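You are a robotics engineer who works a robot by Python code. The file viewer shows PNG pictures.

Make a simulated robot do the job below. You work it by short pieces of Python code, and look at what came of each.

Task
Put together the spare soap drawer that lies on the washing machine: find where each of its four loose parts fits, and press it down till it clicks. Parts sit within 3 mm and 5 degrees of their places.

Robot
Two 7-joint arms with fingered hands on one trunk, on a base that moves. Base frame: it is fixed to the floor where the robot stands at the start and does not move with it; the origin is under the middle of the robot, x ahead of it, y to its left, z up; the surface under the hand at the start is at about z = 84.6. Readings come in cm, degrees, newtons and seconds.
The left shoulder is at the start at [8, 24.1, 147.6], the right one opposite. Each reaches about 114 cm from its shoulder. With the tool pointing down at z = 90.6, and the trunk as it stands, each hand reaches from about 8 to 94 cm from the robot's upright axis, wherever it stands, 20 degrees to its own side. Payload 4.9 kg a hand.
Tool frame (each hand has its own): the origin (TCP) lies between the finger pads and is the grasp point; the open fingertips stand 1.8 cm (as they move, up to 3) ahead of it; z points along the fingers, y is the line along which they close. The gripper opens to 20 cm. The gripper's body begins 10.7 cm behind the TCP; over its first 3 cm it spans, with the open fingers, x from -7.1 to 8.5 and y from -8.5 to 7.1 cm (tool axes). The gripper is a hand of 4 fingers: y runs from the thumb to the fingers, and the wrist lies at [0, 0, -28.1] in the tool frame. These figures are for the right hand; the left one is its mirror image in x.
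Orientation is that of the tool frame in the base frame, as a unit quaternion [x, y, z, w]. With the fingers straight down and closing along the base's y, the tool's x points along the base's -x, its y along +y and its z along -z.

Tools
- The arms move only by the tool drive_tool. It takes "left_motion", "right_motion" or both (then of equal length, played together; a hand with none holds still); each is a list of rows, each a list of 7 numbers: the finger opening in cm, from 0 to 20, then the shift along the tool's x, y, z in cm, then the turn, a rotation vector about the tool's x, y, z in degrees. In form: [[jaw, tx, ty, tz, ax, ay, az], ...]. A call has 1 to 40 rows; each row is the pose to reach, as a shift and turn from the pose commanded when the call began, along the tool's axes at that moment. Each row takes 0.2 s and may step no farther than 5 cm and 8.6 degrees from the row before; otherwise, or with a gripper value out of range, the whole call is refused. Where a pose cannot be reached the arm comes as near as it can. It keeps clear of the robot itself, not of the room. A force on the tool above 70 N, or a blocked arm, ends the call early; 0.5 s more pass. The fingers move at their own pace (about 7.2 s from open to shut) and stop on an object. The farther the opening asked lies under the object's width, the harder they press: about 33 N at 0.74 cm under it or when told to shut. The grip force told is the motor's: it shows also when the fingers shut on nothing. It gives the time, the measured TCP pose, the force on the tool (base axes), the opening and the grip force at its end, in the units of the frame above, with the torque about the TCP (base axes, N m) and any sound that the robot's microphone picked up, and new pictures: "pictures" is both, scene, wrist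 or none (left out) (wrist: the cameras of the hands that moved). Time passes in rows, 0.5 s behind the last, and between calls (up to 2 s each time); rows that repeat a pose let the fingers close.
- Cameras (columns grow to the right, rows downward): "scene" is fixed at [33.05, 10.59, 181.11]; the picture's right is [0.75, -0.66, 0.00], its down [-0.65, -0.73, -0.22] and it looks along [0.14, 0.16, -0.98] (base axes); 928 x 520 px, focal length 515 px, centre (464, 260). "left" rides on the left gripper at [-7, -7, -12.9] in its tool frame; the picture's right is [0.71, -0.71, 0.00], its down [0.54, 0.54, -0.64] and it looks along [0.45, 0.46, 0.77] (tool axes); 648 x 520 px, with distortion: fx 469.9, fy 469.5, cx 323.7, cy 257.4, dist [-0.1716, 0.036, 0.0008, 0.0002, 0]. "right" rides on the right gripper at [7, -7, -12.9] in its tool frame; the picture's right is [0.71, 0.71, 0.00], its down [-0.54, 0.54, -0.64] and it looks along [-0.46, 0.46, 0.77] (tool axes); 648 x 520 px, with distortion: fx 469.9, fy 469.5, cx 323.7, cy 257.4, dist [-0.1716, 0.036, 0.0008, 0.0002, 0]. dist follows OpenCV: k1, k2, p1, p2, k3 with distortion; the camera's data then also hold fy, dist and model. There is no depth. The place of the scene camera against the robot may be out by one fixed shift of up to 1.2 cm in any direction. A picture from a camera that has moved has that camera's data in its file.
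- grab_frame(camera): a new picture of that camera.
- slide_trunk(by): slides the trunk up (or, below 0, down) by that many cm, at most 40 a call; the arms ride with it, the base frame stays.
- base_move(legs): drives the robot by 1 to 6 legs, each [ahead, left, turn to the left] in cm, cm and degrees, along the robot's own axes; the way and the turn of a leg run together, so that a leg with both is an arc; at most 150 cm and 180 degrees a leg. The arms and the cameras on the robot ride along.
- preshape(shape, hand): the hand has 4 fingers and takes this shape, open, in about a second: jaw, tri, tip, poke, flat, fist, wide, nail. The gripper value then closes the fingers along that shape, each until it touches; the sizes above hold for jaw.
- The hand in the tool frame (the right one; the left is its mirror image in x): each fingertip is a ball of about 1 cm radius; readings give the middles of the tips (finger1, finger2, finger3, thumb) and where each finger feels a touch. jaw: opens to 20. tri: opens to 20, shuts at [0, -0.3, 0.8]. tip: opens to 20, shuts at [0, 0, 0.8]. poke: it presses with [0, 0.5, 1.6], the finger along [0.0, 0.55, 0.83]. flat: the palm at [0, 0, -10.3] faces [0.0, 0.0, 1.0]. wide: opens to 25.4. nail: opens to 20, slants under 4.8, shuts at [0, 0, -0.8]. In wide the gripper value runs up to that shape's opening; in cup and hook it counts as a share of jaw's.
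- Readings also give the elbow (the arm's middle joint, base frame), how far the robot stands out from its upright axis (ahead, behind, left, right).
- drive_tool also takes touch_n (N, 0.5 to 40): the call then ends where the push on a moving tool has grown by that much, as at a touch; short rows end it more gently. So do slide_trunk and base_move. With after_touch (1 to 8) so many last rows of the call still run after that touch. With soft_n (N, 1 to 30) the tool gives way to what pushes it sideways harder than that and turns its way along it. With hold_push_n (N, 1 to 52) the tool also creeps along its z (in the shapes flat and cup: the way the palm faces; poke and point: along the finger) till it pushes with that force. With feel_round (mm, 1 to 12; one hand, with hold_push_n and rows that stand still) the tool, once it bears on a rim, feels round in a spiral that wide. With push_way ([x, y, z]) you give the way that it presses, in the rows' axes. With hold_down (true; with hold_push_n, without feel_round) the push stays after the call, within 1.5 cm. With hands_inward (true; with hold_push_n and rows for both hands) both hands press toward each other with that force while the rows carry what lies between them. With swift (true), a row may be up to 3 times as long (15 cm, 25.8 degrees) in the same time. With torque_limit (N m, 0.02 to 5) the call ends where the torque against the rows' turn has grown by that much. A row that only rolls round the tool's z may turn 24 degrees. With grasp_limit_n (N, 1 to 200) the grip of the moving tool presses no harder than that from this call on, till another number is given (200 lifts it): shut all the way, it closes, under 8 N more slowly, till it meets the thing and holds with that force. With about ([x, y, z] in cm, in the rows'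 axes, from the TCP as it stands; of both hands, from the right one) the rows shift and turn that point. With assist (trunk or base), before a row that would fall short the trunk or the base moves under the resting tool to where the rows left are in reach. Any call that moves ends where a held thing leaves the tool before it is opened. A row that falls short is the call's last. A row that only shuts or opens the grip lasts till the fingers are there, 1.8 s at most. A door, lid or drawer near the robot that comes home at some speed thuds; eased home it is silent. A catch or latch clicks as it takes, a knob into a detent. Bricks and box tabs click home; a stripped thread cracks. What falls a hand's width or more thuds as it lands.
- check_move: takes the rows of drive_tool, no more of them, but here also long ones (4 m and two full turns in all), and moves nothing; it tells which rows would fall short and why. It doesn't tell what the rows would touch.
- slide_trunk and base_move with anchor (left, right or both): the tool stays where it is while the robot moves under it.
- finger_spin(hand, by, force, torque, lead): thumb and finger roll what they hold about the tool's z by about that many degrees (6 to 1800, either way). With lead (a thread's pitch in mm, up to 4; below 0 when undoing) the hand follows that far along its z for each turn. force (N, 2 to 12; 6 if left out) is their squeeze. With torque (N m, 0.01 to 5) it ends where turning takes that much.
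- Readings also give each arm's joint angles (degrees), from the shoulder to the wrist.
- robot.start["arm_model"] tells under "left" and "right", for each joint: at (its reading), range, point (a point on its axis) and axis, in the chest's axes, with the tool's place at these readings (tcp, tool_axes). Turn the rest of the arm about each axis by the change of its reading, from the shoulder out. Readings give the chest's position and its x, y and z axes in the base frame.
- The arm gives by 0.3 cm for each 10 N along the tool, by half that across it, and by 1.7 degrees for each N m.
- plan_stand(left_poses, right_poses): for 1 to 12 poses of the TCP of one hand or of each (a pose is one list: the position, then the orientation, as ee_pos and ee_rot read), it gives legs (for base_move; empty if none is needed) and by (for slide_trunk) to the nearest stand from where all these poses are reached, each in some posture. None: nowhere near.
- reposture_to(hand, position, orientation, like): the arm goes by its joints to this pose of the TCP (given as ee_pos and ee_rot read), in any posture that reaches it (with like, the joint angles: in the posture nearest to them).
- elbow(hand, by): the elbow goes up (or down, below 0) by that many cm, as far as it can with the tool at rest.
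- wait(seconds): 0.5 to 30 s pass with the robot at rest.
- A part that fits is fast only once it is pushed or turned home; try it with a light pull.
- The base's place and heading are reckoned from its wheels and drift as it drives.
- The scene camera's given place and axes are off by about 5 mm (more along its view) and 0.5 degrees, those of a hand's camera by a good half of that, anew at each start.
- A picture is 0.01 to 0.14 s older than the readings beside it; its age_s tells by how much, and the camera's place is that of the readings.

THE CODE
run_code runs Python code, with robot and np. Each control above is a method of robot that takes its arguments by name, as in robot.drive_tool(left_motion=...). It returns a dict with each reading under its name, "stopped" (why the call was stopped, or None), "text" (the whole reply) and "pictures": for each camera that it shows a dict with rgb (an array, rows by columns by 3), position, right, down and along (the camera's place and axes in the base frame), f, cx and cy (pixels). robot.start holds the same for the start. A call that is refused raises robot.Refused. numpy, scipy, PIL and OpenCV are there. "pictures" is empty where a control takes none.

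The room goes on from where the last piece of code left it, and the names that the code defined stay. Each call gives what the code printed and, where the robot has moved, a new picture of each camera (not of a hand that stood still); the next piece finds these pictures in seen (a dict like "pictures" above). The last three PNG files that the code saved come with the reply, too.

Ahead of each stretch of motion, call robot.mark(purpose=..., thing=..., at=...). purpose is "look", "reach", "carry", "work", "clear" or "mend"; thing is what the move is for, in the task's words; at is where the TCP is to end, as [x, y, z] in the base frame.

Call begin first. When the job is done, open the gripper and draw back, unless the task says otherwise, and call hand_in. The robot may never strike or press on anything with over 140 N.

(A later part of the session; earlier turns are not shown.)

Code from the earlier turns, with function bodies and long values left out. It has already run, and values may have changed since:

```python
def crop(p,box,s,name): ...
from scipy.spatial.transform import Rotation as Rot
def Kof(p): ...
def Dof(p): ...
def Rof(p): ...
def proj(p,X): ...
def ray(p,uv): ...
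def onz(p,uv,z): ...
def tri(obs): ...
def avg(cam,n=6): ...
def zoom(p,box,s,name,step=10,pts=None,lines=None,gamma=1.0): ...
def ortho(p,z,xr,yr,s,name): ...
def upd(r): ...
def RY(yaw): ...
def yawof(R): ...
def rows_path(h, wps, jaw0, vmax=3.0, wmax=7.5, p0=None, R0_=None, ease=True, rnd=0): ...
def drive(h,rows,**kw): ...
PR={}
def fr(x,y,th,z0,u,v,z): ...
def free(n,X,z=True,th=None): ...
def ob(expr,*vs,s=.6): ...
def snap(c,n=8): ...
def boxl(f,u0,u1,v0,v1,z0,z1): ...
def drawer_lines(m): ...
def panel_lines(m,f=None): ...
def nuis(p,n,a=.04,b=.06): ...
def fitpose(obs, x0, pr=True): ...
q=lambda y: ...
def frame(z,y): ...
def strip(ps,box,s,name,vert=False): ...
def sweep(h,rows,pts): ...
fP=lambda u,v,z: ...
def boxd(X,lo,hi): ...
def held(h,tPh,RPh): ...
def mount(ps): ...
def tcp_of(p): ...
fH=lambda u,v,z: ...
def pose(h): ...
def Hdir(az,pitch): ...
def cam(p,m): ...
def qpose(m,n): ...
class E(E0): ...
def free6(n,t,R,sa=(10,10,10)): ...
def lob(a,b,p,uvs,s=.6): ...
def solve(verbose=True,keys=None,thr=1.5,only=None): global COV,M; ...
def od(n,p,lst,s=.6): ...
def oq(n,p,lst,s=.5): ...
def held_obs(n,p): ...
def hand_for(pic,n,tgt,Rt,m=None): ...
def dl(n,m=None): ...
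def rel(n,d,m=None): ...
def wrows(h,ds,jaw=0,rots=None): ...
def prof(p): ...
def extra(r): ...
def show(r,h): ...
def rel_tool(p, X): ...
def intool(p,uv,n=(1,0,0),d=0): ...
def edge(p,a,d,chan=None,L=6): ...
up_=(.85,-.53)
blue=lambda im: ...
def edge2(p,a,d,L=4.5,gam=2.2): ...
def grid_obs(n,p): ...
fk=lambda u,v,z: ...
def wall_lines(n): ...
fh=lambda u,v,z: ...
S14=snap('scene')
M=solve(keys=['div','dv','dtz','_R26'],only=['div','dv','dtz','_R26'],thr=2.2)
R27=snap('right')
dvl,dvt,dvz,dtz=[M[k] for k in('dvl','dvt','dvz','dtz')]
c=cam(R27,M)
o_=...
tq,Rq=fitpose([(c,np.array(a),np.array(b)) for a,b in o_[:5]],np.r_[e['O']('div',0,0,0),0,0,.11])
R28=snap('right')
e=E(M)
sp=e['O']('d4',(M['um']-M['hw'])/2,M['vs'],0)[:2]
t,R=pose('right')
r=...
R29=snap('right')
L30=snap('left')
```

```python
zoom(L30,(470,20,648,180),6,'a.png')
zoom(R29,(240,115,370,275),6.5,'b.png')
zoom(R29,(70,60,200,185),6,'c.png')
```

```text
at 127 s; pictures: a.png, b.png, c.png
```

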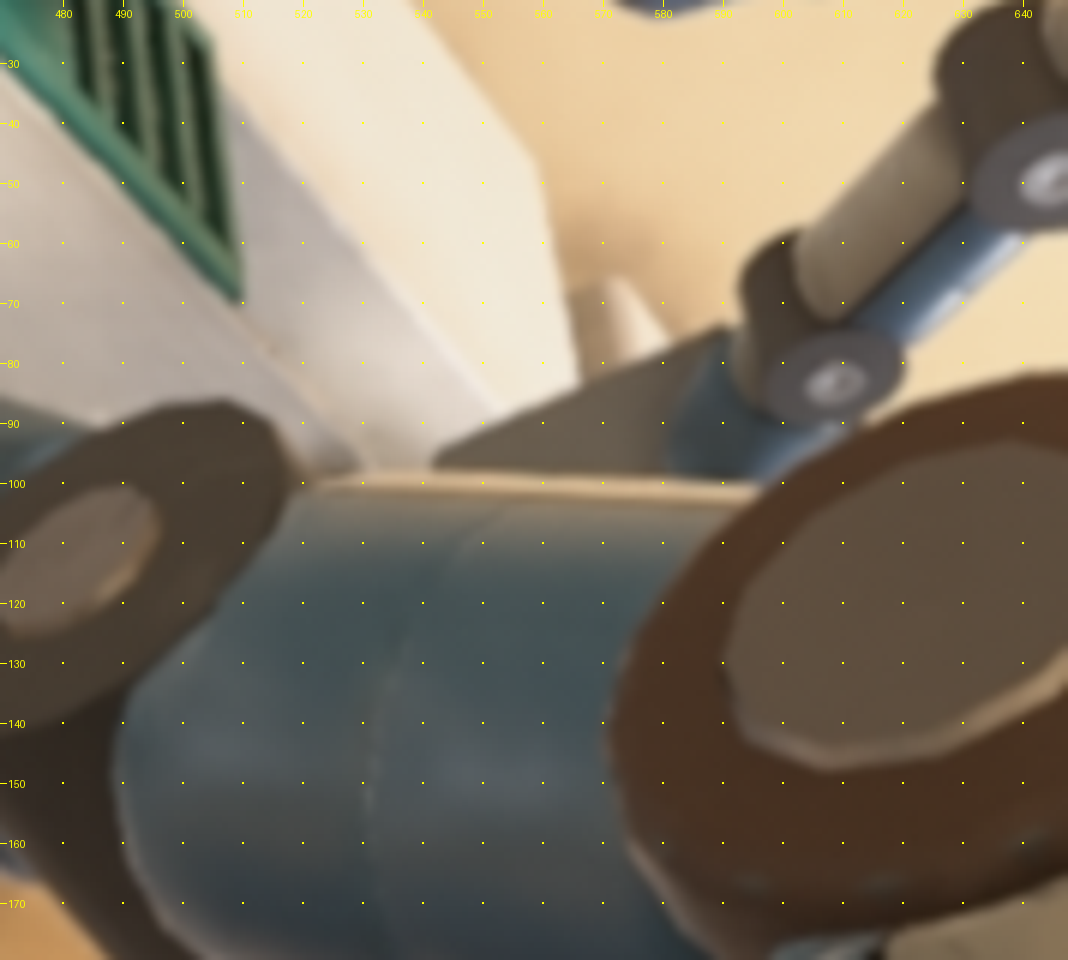

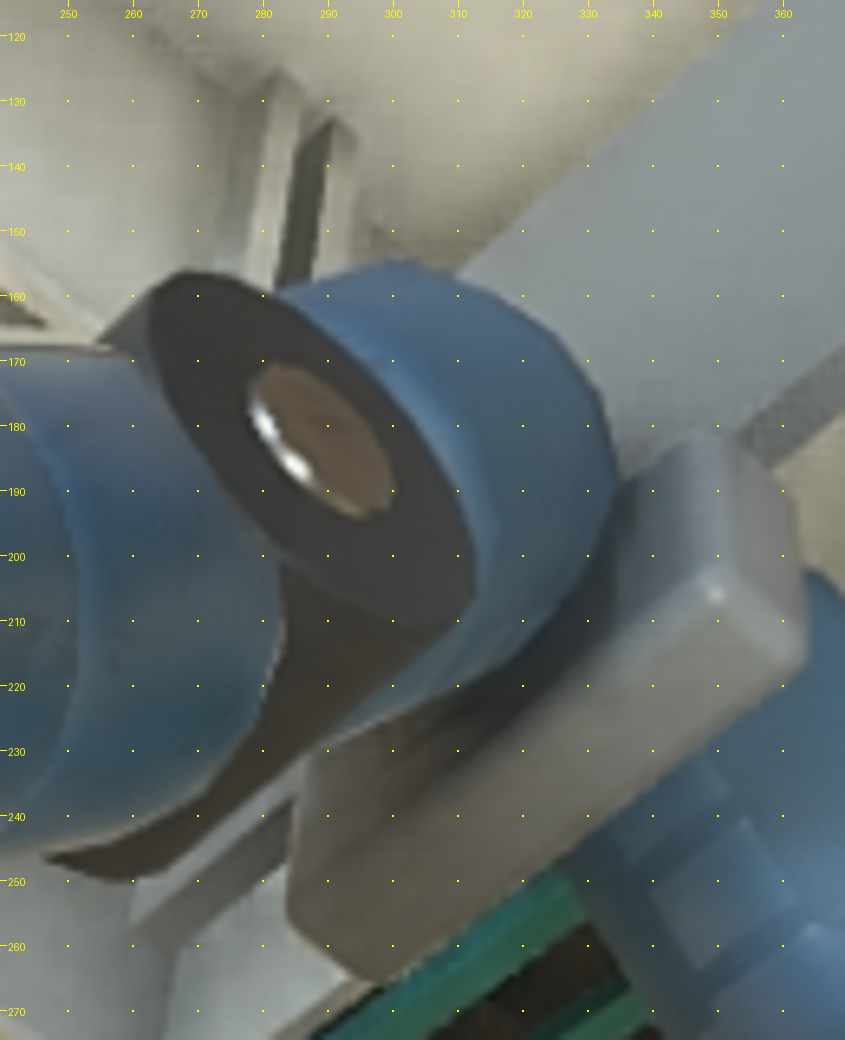

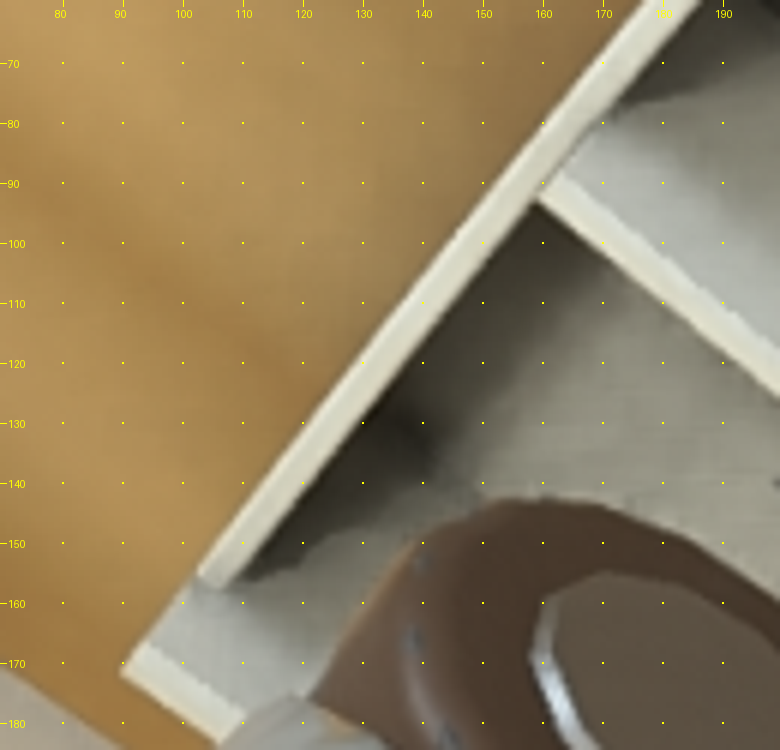

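```python
nuis(R29,'R29',.12,.1);nuis(L30,'L30',.1,.1);free('d5',(55.5,53.05),0,6);PR['dvb']=(0,.12);PR['vs5']=(M['vs'],.05);PR['sgi']=(.22,.1);PR['rib5']=(.65,.1)
t,R=R29['tcp'];free6('m1',t+R.apply([0,0,6.2]),Rot.from_euler('z',6,degrees=True),sa=(10,1,1))
DP=[('-dvl,-dvt,dvz',(391,149.7)),('-dvl,dvt,dvz',(396.8,156)),('dvl,-dvt,dvz',(259.2,257)),('dvl,dvt,dvz',(265.7,261.2)),('-dvl,-dvt,dvb',(378.5,97))]
def div_obs(n,p):
    oq(n,p,DP);oq(n,p,[('0,0,dtz',(324.2,235))],s=1)
    lob(f"Q('{n}',-dvl,-dvt,dvb)",f"Q('{n}',dvl,-dvt,dvb)",p,[(360,111.7),(340,129.7),(310,156.3)])
    lob(f"Q('{n}',-dvl,dvt,0)",f"Q('{n}',-dvl,dvt,dvz)",p,[(383.5,103),(390.2,130)])
div_obs('m1',R29)
od('d5',R29,[('hw+wt,-Ld,H',(89.5,171.7)),('um+wt,-Lm,H',(158.7,92.7)),('-hw+wt,vs5-sg,H',(373.3,82.8)),('-hw+rib5,vs5-sg,H',(364.5,90.3)),('-hw+wt,vs5+sg,H',(385.3,96)),('um-rib5,vs5+sgi,fl',(290.7,132.7)),('um-rib5,vs5-sgi,fl',(286,128.7)),('-hw+rib5,vs5+sgi,H-.12',(372.7,97.7))],s=.7)
od('d5',R29,[('-hw+wt,-wt,H',(555,289)),('um-wt,-wt,fl',(450,287))],s=1.5)
lob("O('d5',-hw+wt,0,H-.05)","O('d5',-hw+wt,-Ld,H-.05)",R29,[(332,40),(360,69.5),(400,111.5),(438,155)],s=.5)
lob("O('d5',um+wt,0,H-.05)","O('d5',um+wt,-Ld,H-.05)",R29,[(198,125)],s=.5)
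oq('m1',L30,[('dvl,dvt,dvb',(541.5,94.8)),('dvl,dvt,dvz',(590,73.3))],s=1)
od('d5',L30,[('um,vc,H',(508.8,72.5)),('hw,vc,H',(504.5,32))],s=1.2)
lob("O('d5',hw+wt,0,H)","O('d5',hw+wt,-Ld,H)",L30,[(512,39),(553,87.5)],s=1)
M=solve(keys=['d5','m1','dvb','vs5','sgi','rib5'],only=['d5','m1','dvb','vs5','sgi','rib5','_R29','_L30'],thr=2.2)
print(rel('m1','d5'),'want',(M['um']-M['hw'])/2,M['vs5'],M['H'])
```

```text
res O('d2',um,vc,H) L5 [93. 84.] [ 1.77 -2.8 ]
  res O('d2',-wing,0,0) L14 [369.5  89.5] [-2.36  1.46]
  res Q('h6',ht,hl,0) L15 [414.5  45.5] [-0.3  -2.62]
  res O('d4',um,vc,H) R22 [253.3  10.3] [ 2.63 -1.24]
  lres O('d3',um,0,H)-O('d3',um,-Ld,H) R14 [-1.23 -3.41]
cost 246.5 693
d5_x=55.37±0.12; d5_y=52.94±0.11; d5_th=6.10±0.16; dvb=0.07±0.07; vs5=-16.80±0.03; sgi=0.16±0.02; rib5=0.58±0.02; m1_x=54.25±0.11; m1_y=35.96±0.11; m1_z=93.44±0.05; m1_a=6.07±0.23; m1_b=-0.43±0.27; m1_c=0.59±0.34
(array([ -2.91, -16.76,   6.24]), array([-0.03, -0.43,  0.59])) want -2.9183009156774005 -16.799973295028042 5.350044841351611
at 127 s; pictures: none, as the robot has not moved
```

```python
robot.mark(purpose="work",thing="grey divider into its slot",at=[54.3,36,93.5])
Rd=Rot.from_euler('z',M['d5_th'],degrees=True)
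ds=[[0,-.04,-z] for z in(.35,.7,.88,1.02,1.16,1.35,1.65,2.1,2.6,3.1,3.6,4.1,4.6,5.1,5.45,5.7,5.9,6.05,6.2)]
r=drive('right',wrows('right',Rd.apply(ds)),touch_n=4)
R30=snap('right');L31=snap('left')
zoom(R30,(190,50,470,290),4.2,'a.png')
```

```text
t 131.4 | pos [54.27 35.94 93.51] [54.45, 35.85, 93.38] ypr [ 6.25  0.06 -0.07] F [-1.7, 0.4, -0.1] T [-0.01, 0.0, -0.01] w 0.29 gf 19.9
   > right_touch: [-, [-0.04, 0.35, 0.78], -, [0.02, -0.34, 0.79]]
   > heard: snap
   > stopped in row 19 (right hand): the force on the tool changed by as much as was asked; the commanded pose now lies on the row's line, as far along as the tool got
at 131 s; pictures: scene, right, a.png
```

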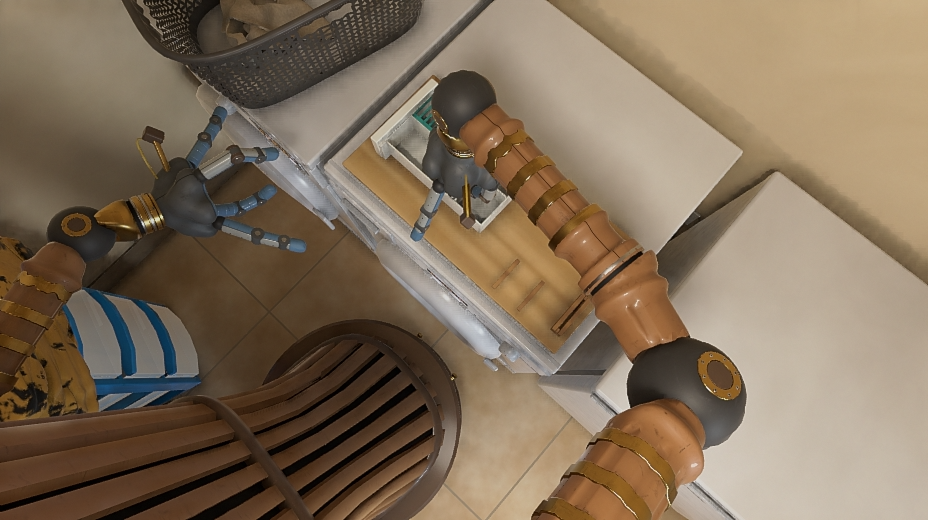

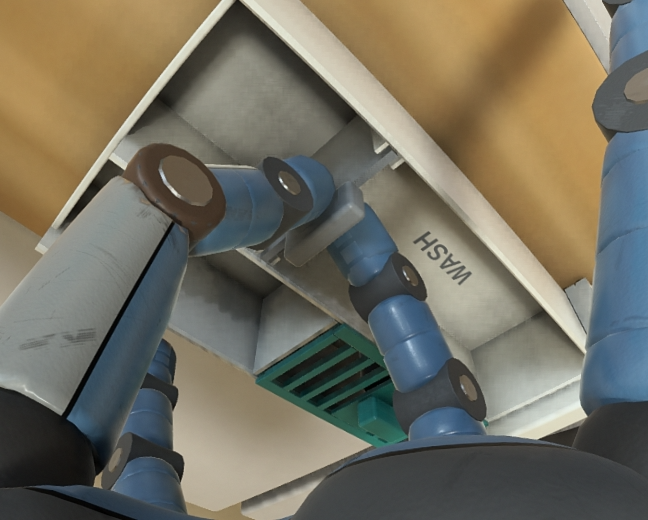

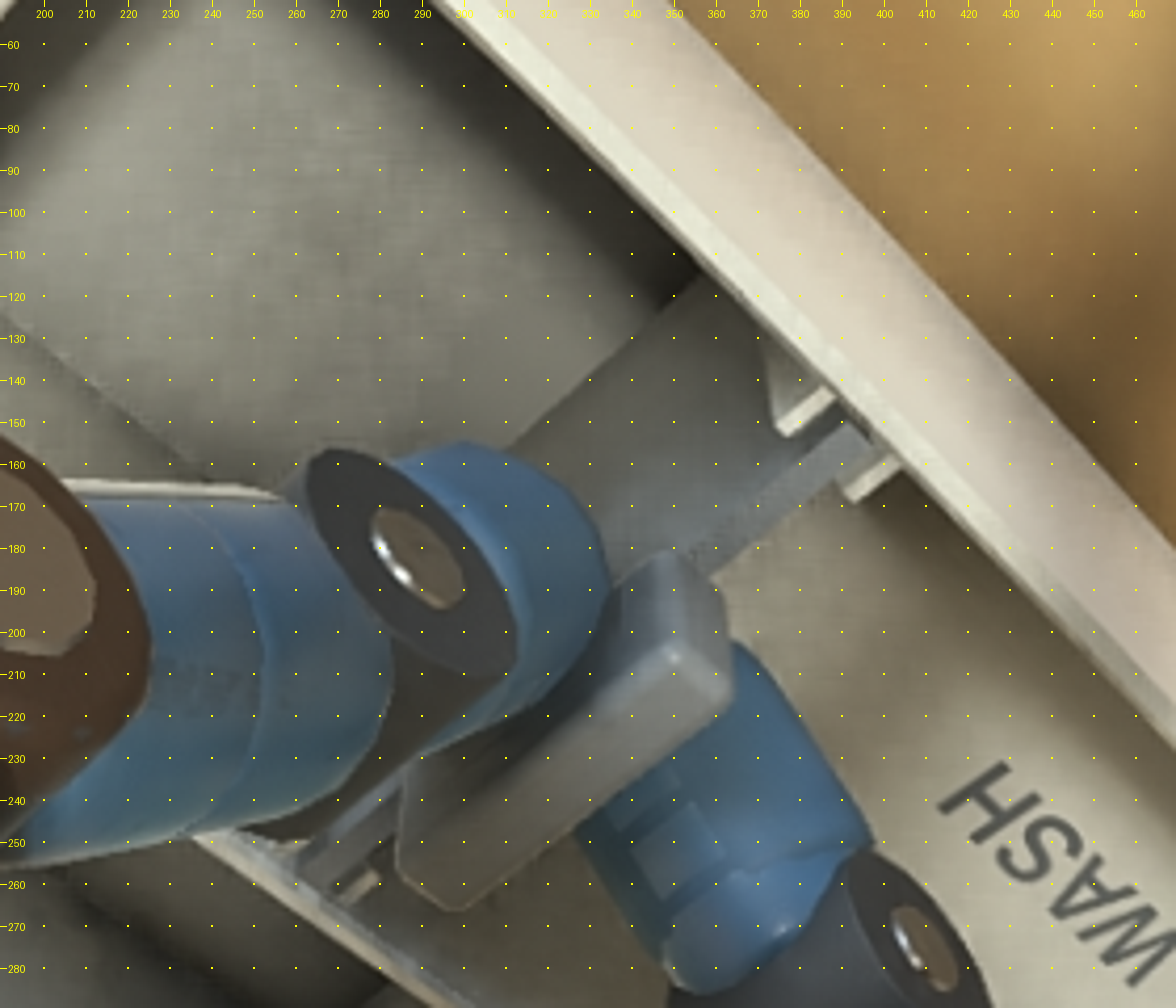

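```python
r=drive('right',[[0,0,0,-z,0,0,0] for z in (.12,.25,.25,.25,.25)])
R31=snap('right');L32=snap('left')
strip([R30,R31],(330,100,440,200),6,'a.png')
for p in(L31,L32): print('wall',edge(p,(503,64),up_),edge(p,(472,31),up_))
```

```text
t 132.5 | pos [54.4  35.91 93.73] [54.37, 35.85, 93.48] ypr [6.22 0.05 0.06] F [0.1, -0.1, -1.8] T [0.0, 0.02, 0.04] w 0.29 gf 20.2
   > right_mean force: [0.16, -0.23, -1.71]
   > right_touch: [-, [-0.05, 0.35, 0.76], -, [0.03, -0.3, 0.77]]
wall -0.97 -1.23
wall 0.36 -0.69
at 133 s; pictures: scene, a.png
```

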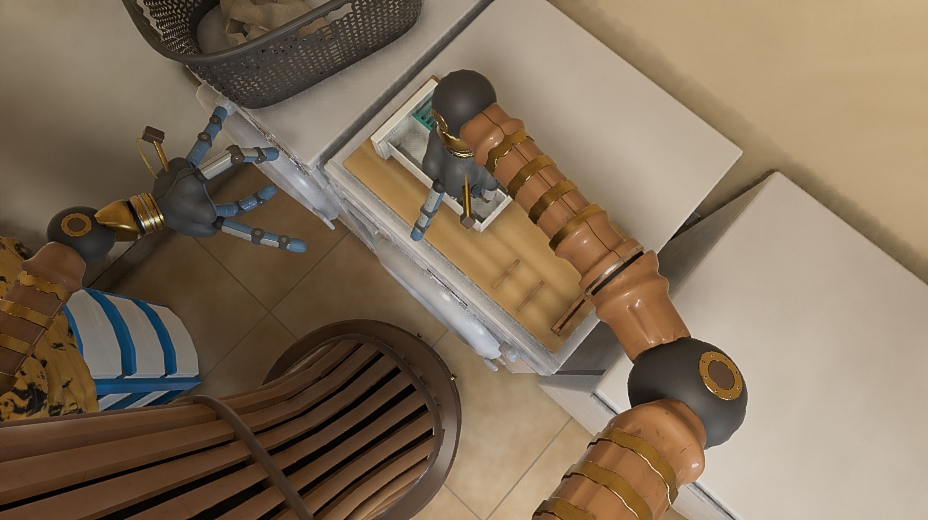

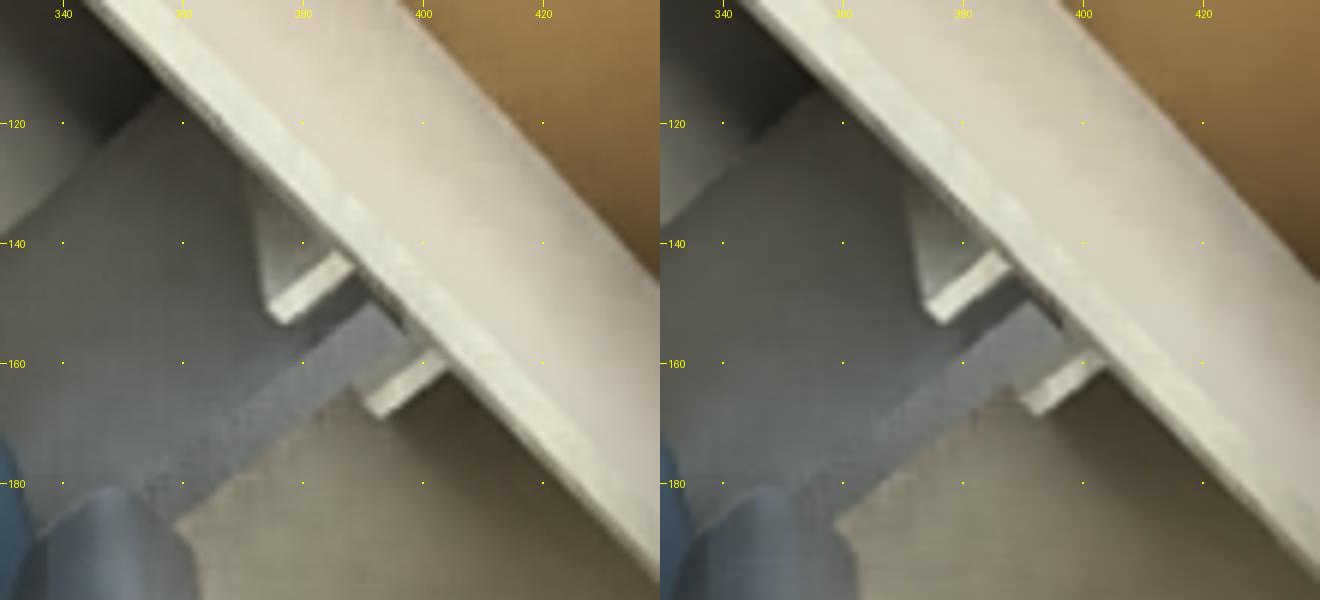

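```python
robot.mark(purpose="clear",thing="grey divider",at=[52,16,112])
r=drive('right',[[0,0,0,.23,0,0,0],[3,0,0,.23,0,0,0]])
t,R=pose('right')
r=drive('right',rows_path('right',[(t+[0,0,6],R,3),(t+[-.5,-5,13],R,6),((52,16,112),R,10)],3,vmax=2.5,rnd=.7))
R32=snap('right');S16=snap('scene',16);L33=snap('left')
zoom(S16,(355,60,620,350),3.8,'a.png',step=50)
zoom(L33,(320,0,620,140),4,'b.png',step=50)
print(r['left_grip_width'],r['right_grip_width'])
```

```text
t 134.3 | pos [54.39 35.89 93.42] [54.3, 35.81, 93.37] ypr [6.21 0.14 0.05] F [0.5, 0.0, -0.2] T [-0.01, 0.02, 0.0] w 3.05 gf 0.0
t 138.5 | pos [ 51.93  16.05 112.2 ] [51.96, 15.9, 112.01] ypr [6.24 0.05 0.1 ] F [0.5, 1.2, -0.2] T [-0.02, 0.01, 0.02] w 9.99 gf 0.1
9.02 9.99
at 138 s; pictures: scene, right, a.png, b.png
```

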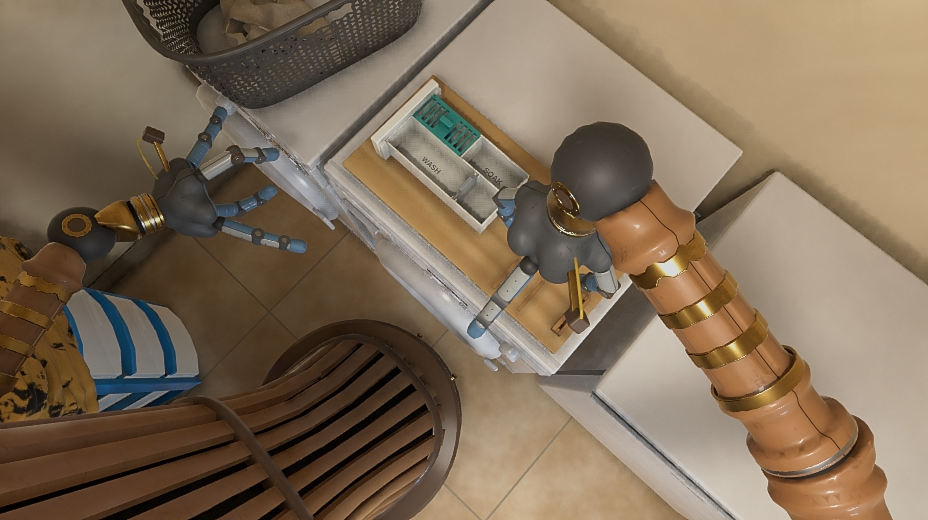

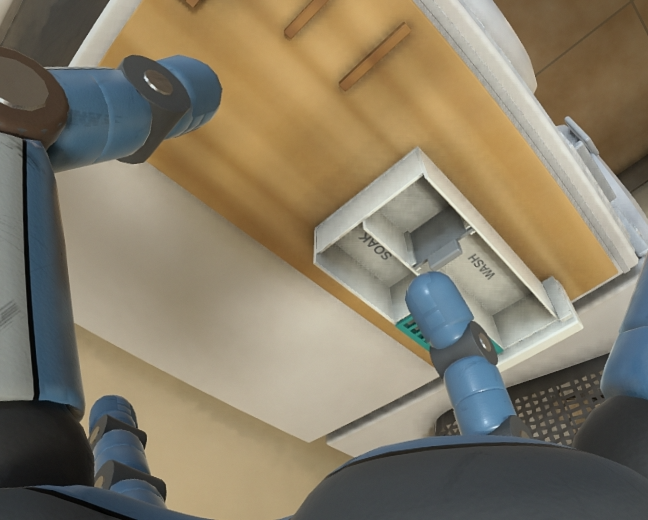

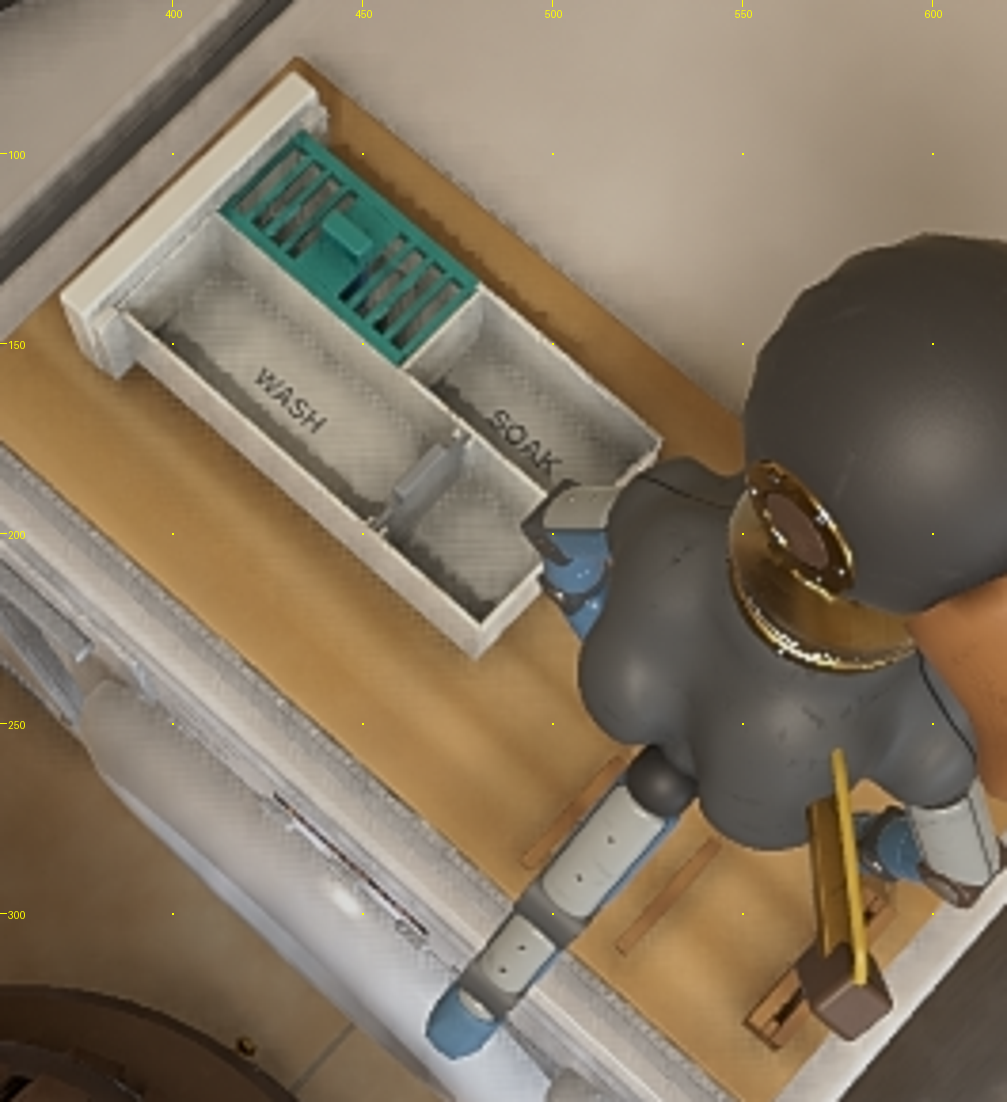

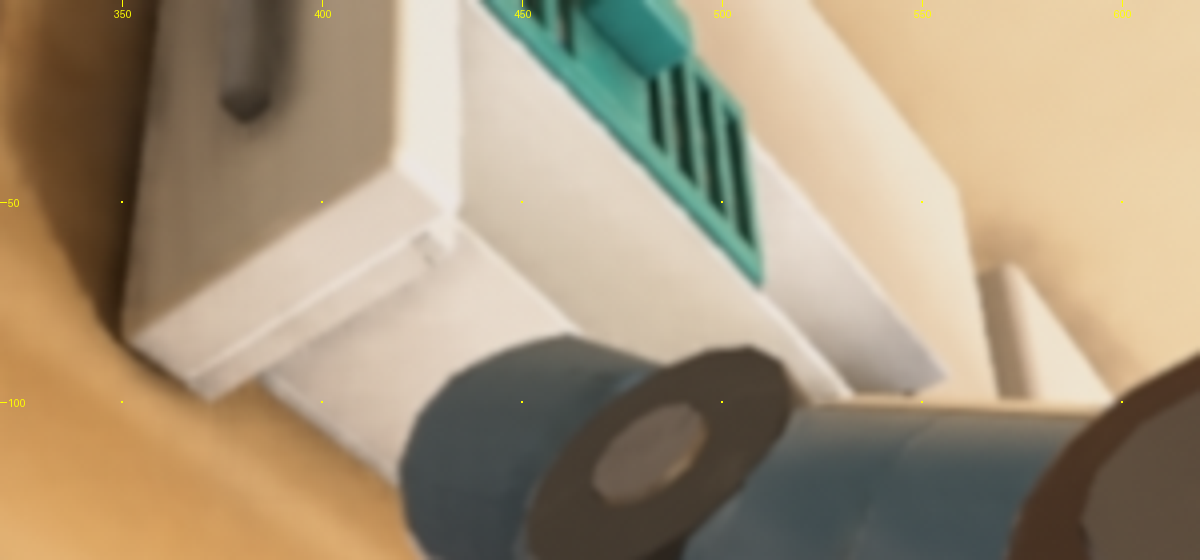

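Request:
hand_in()

```text
Handed in.
```

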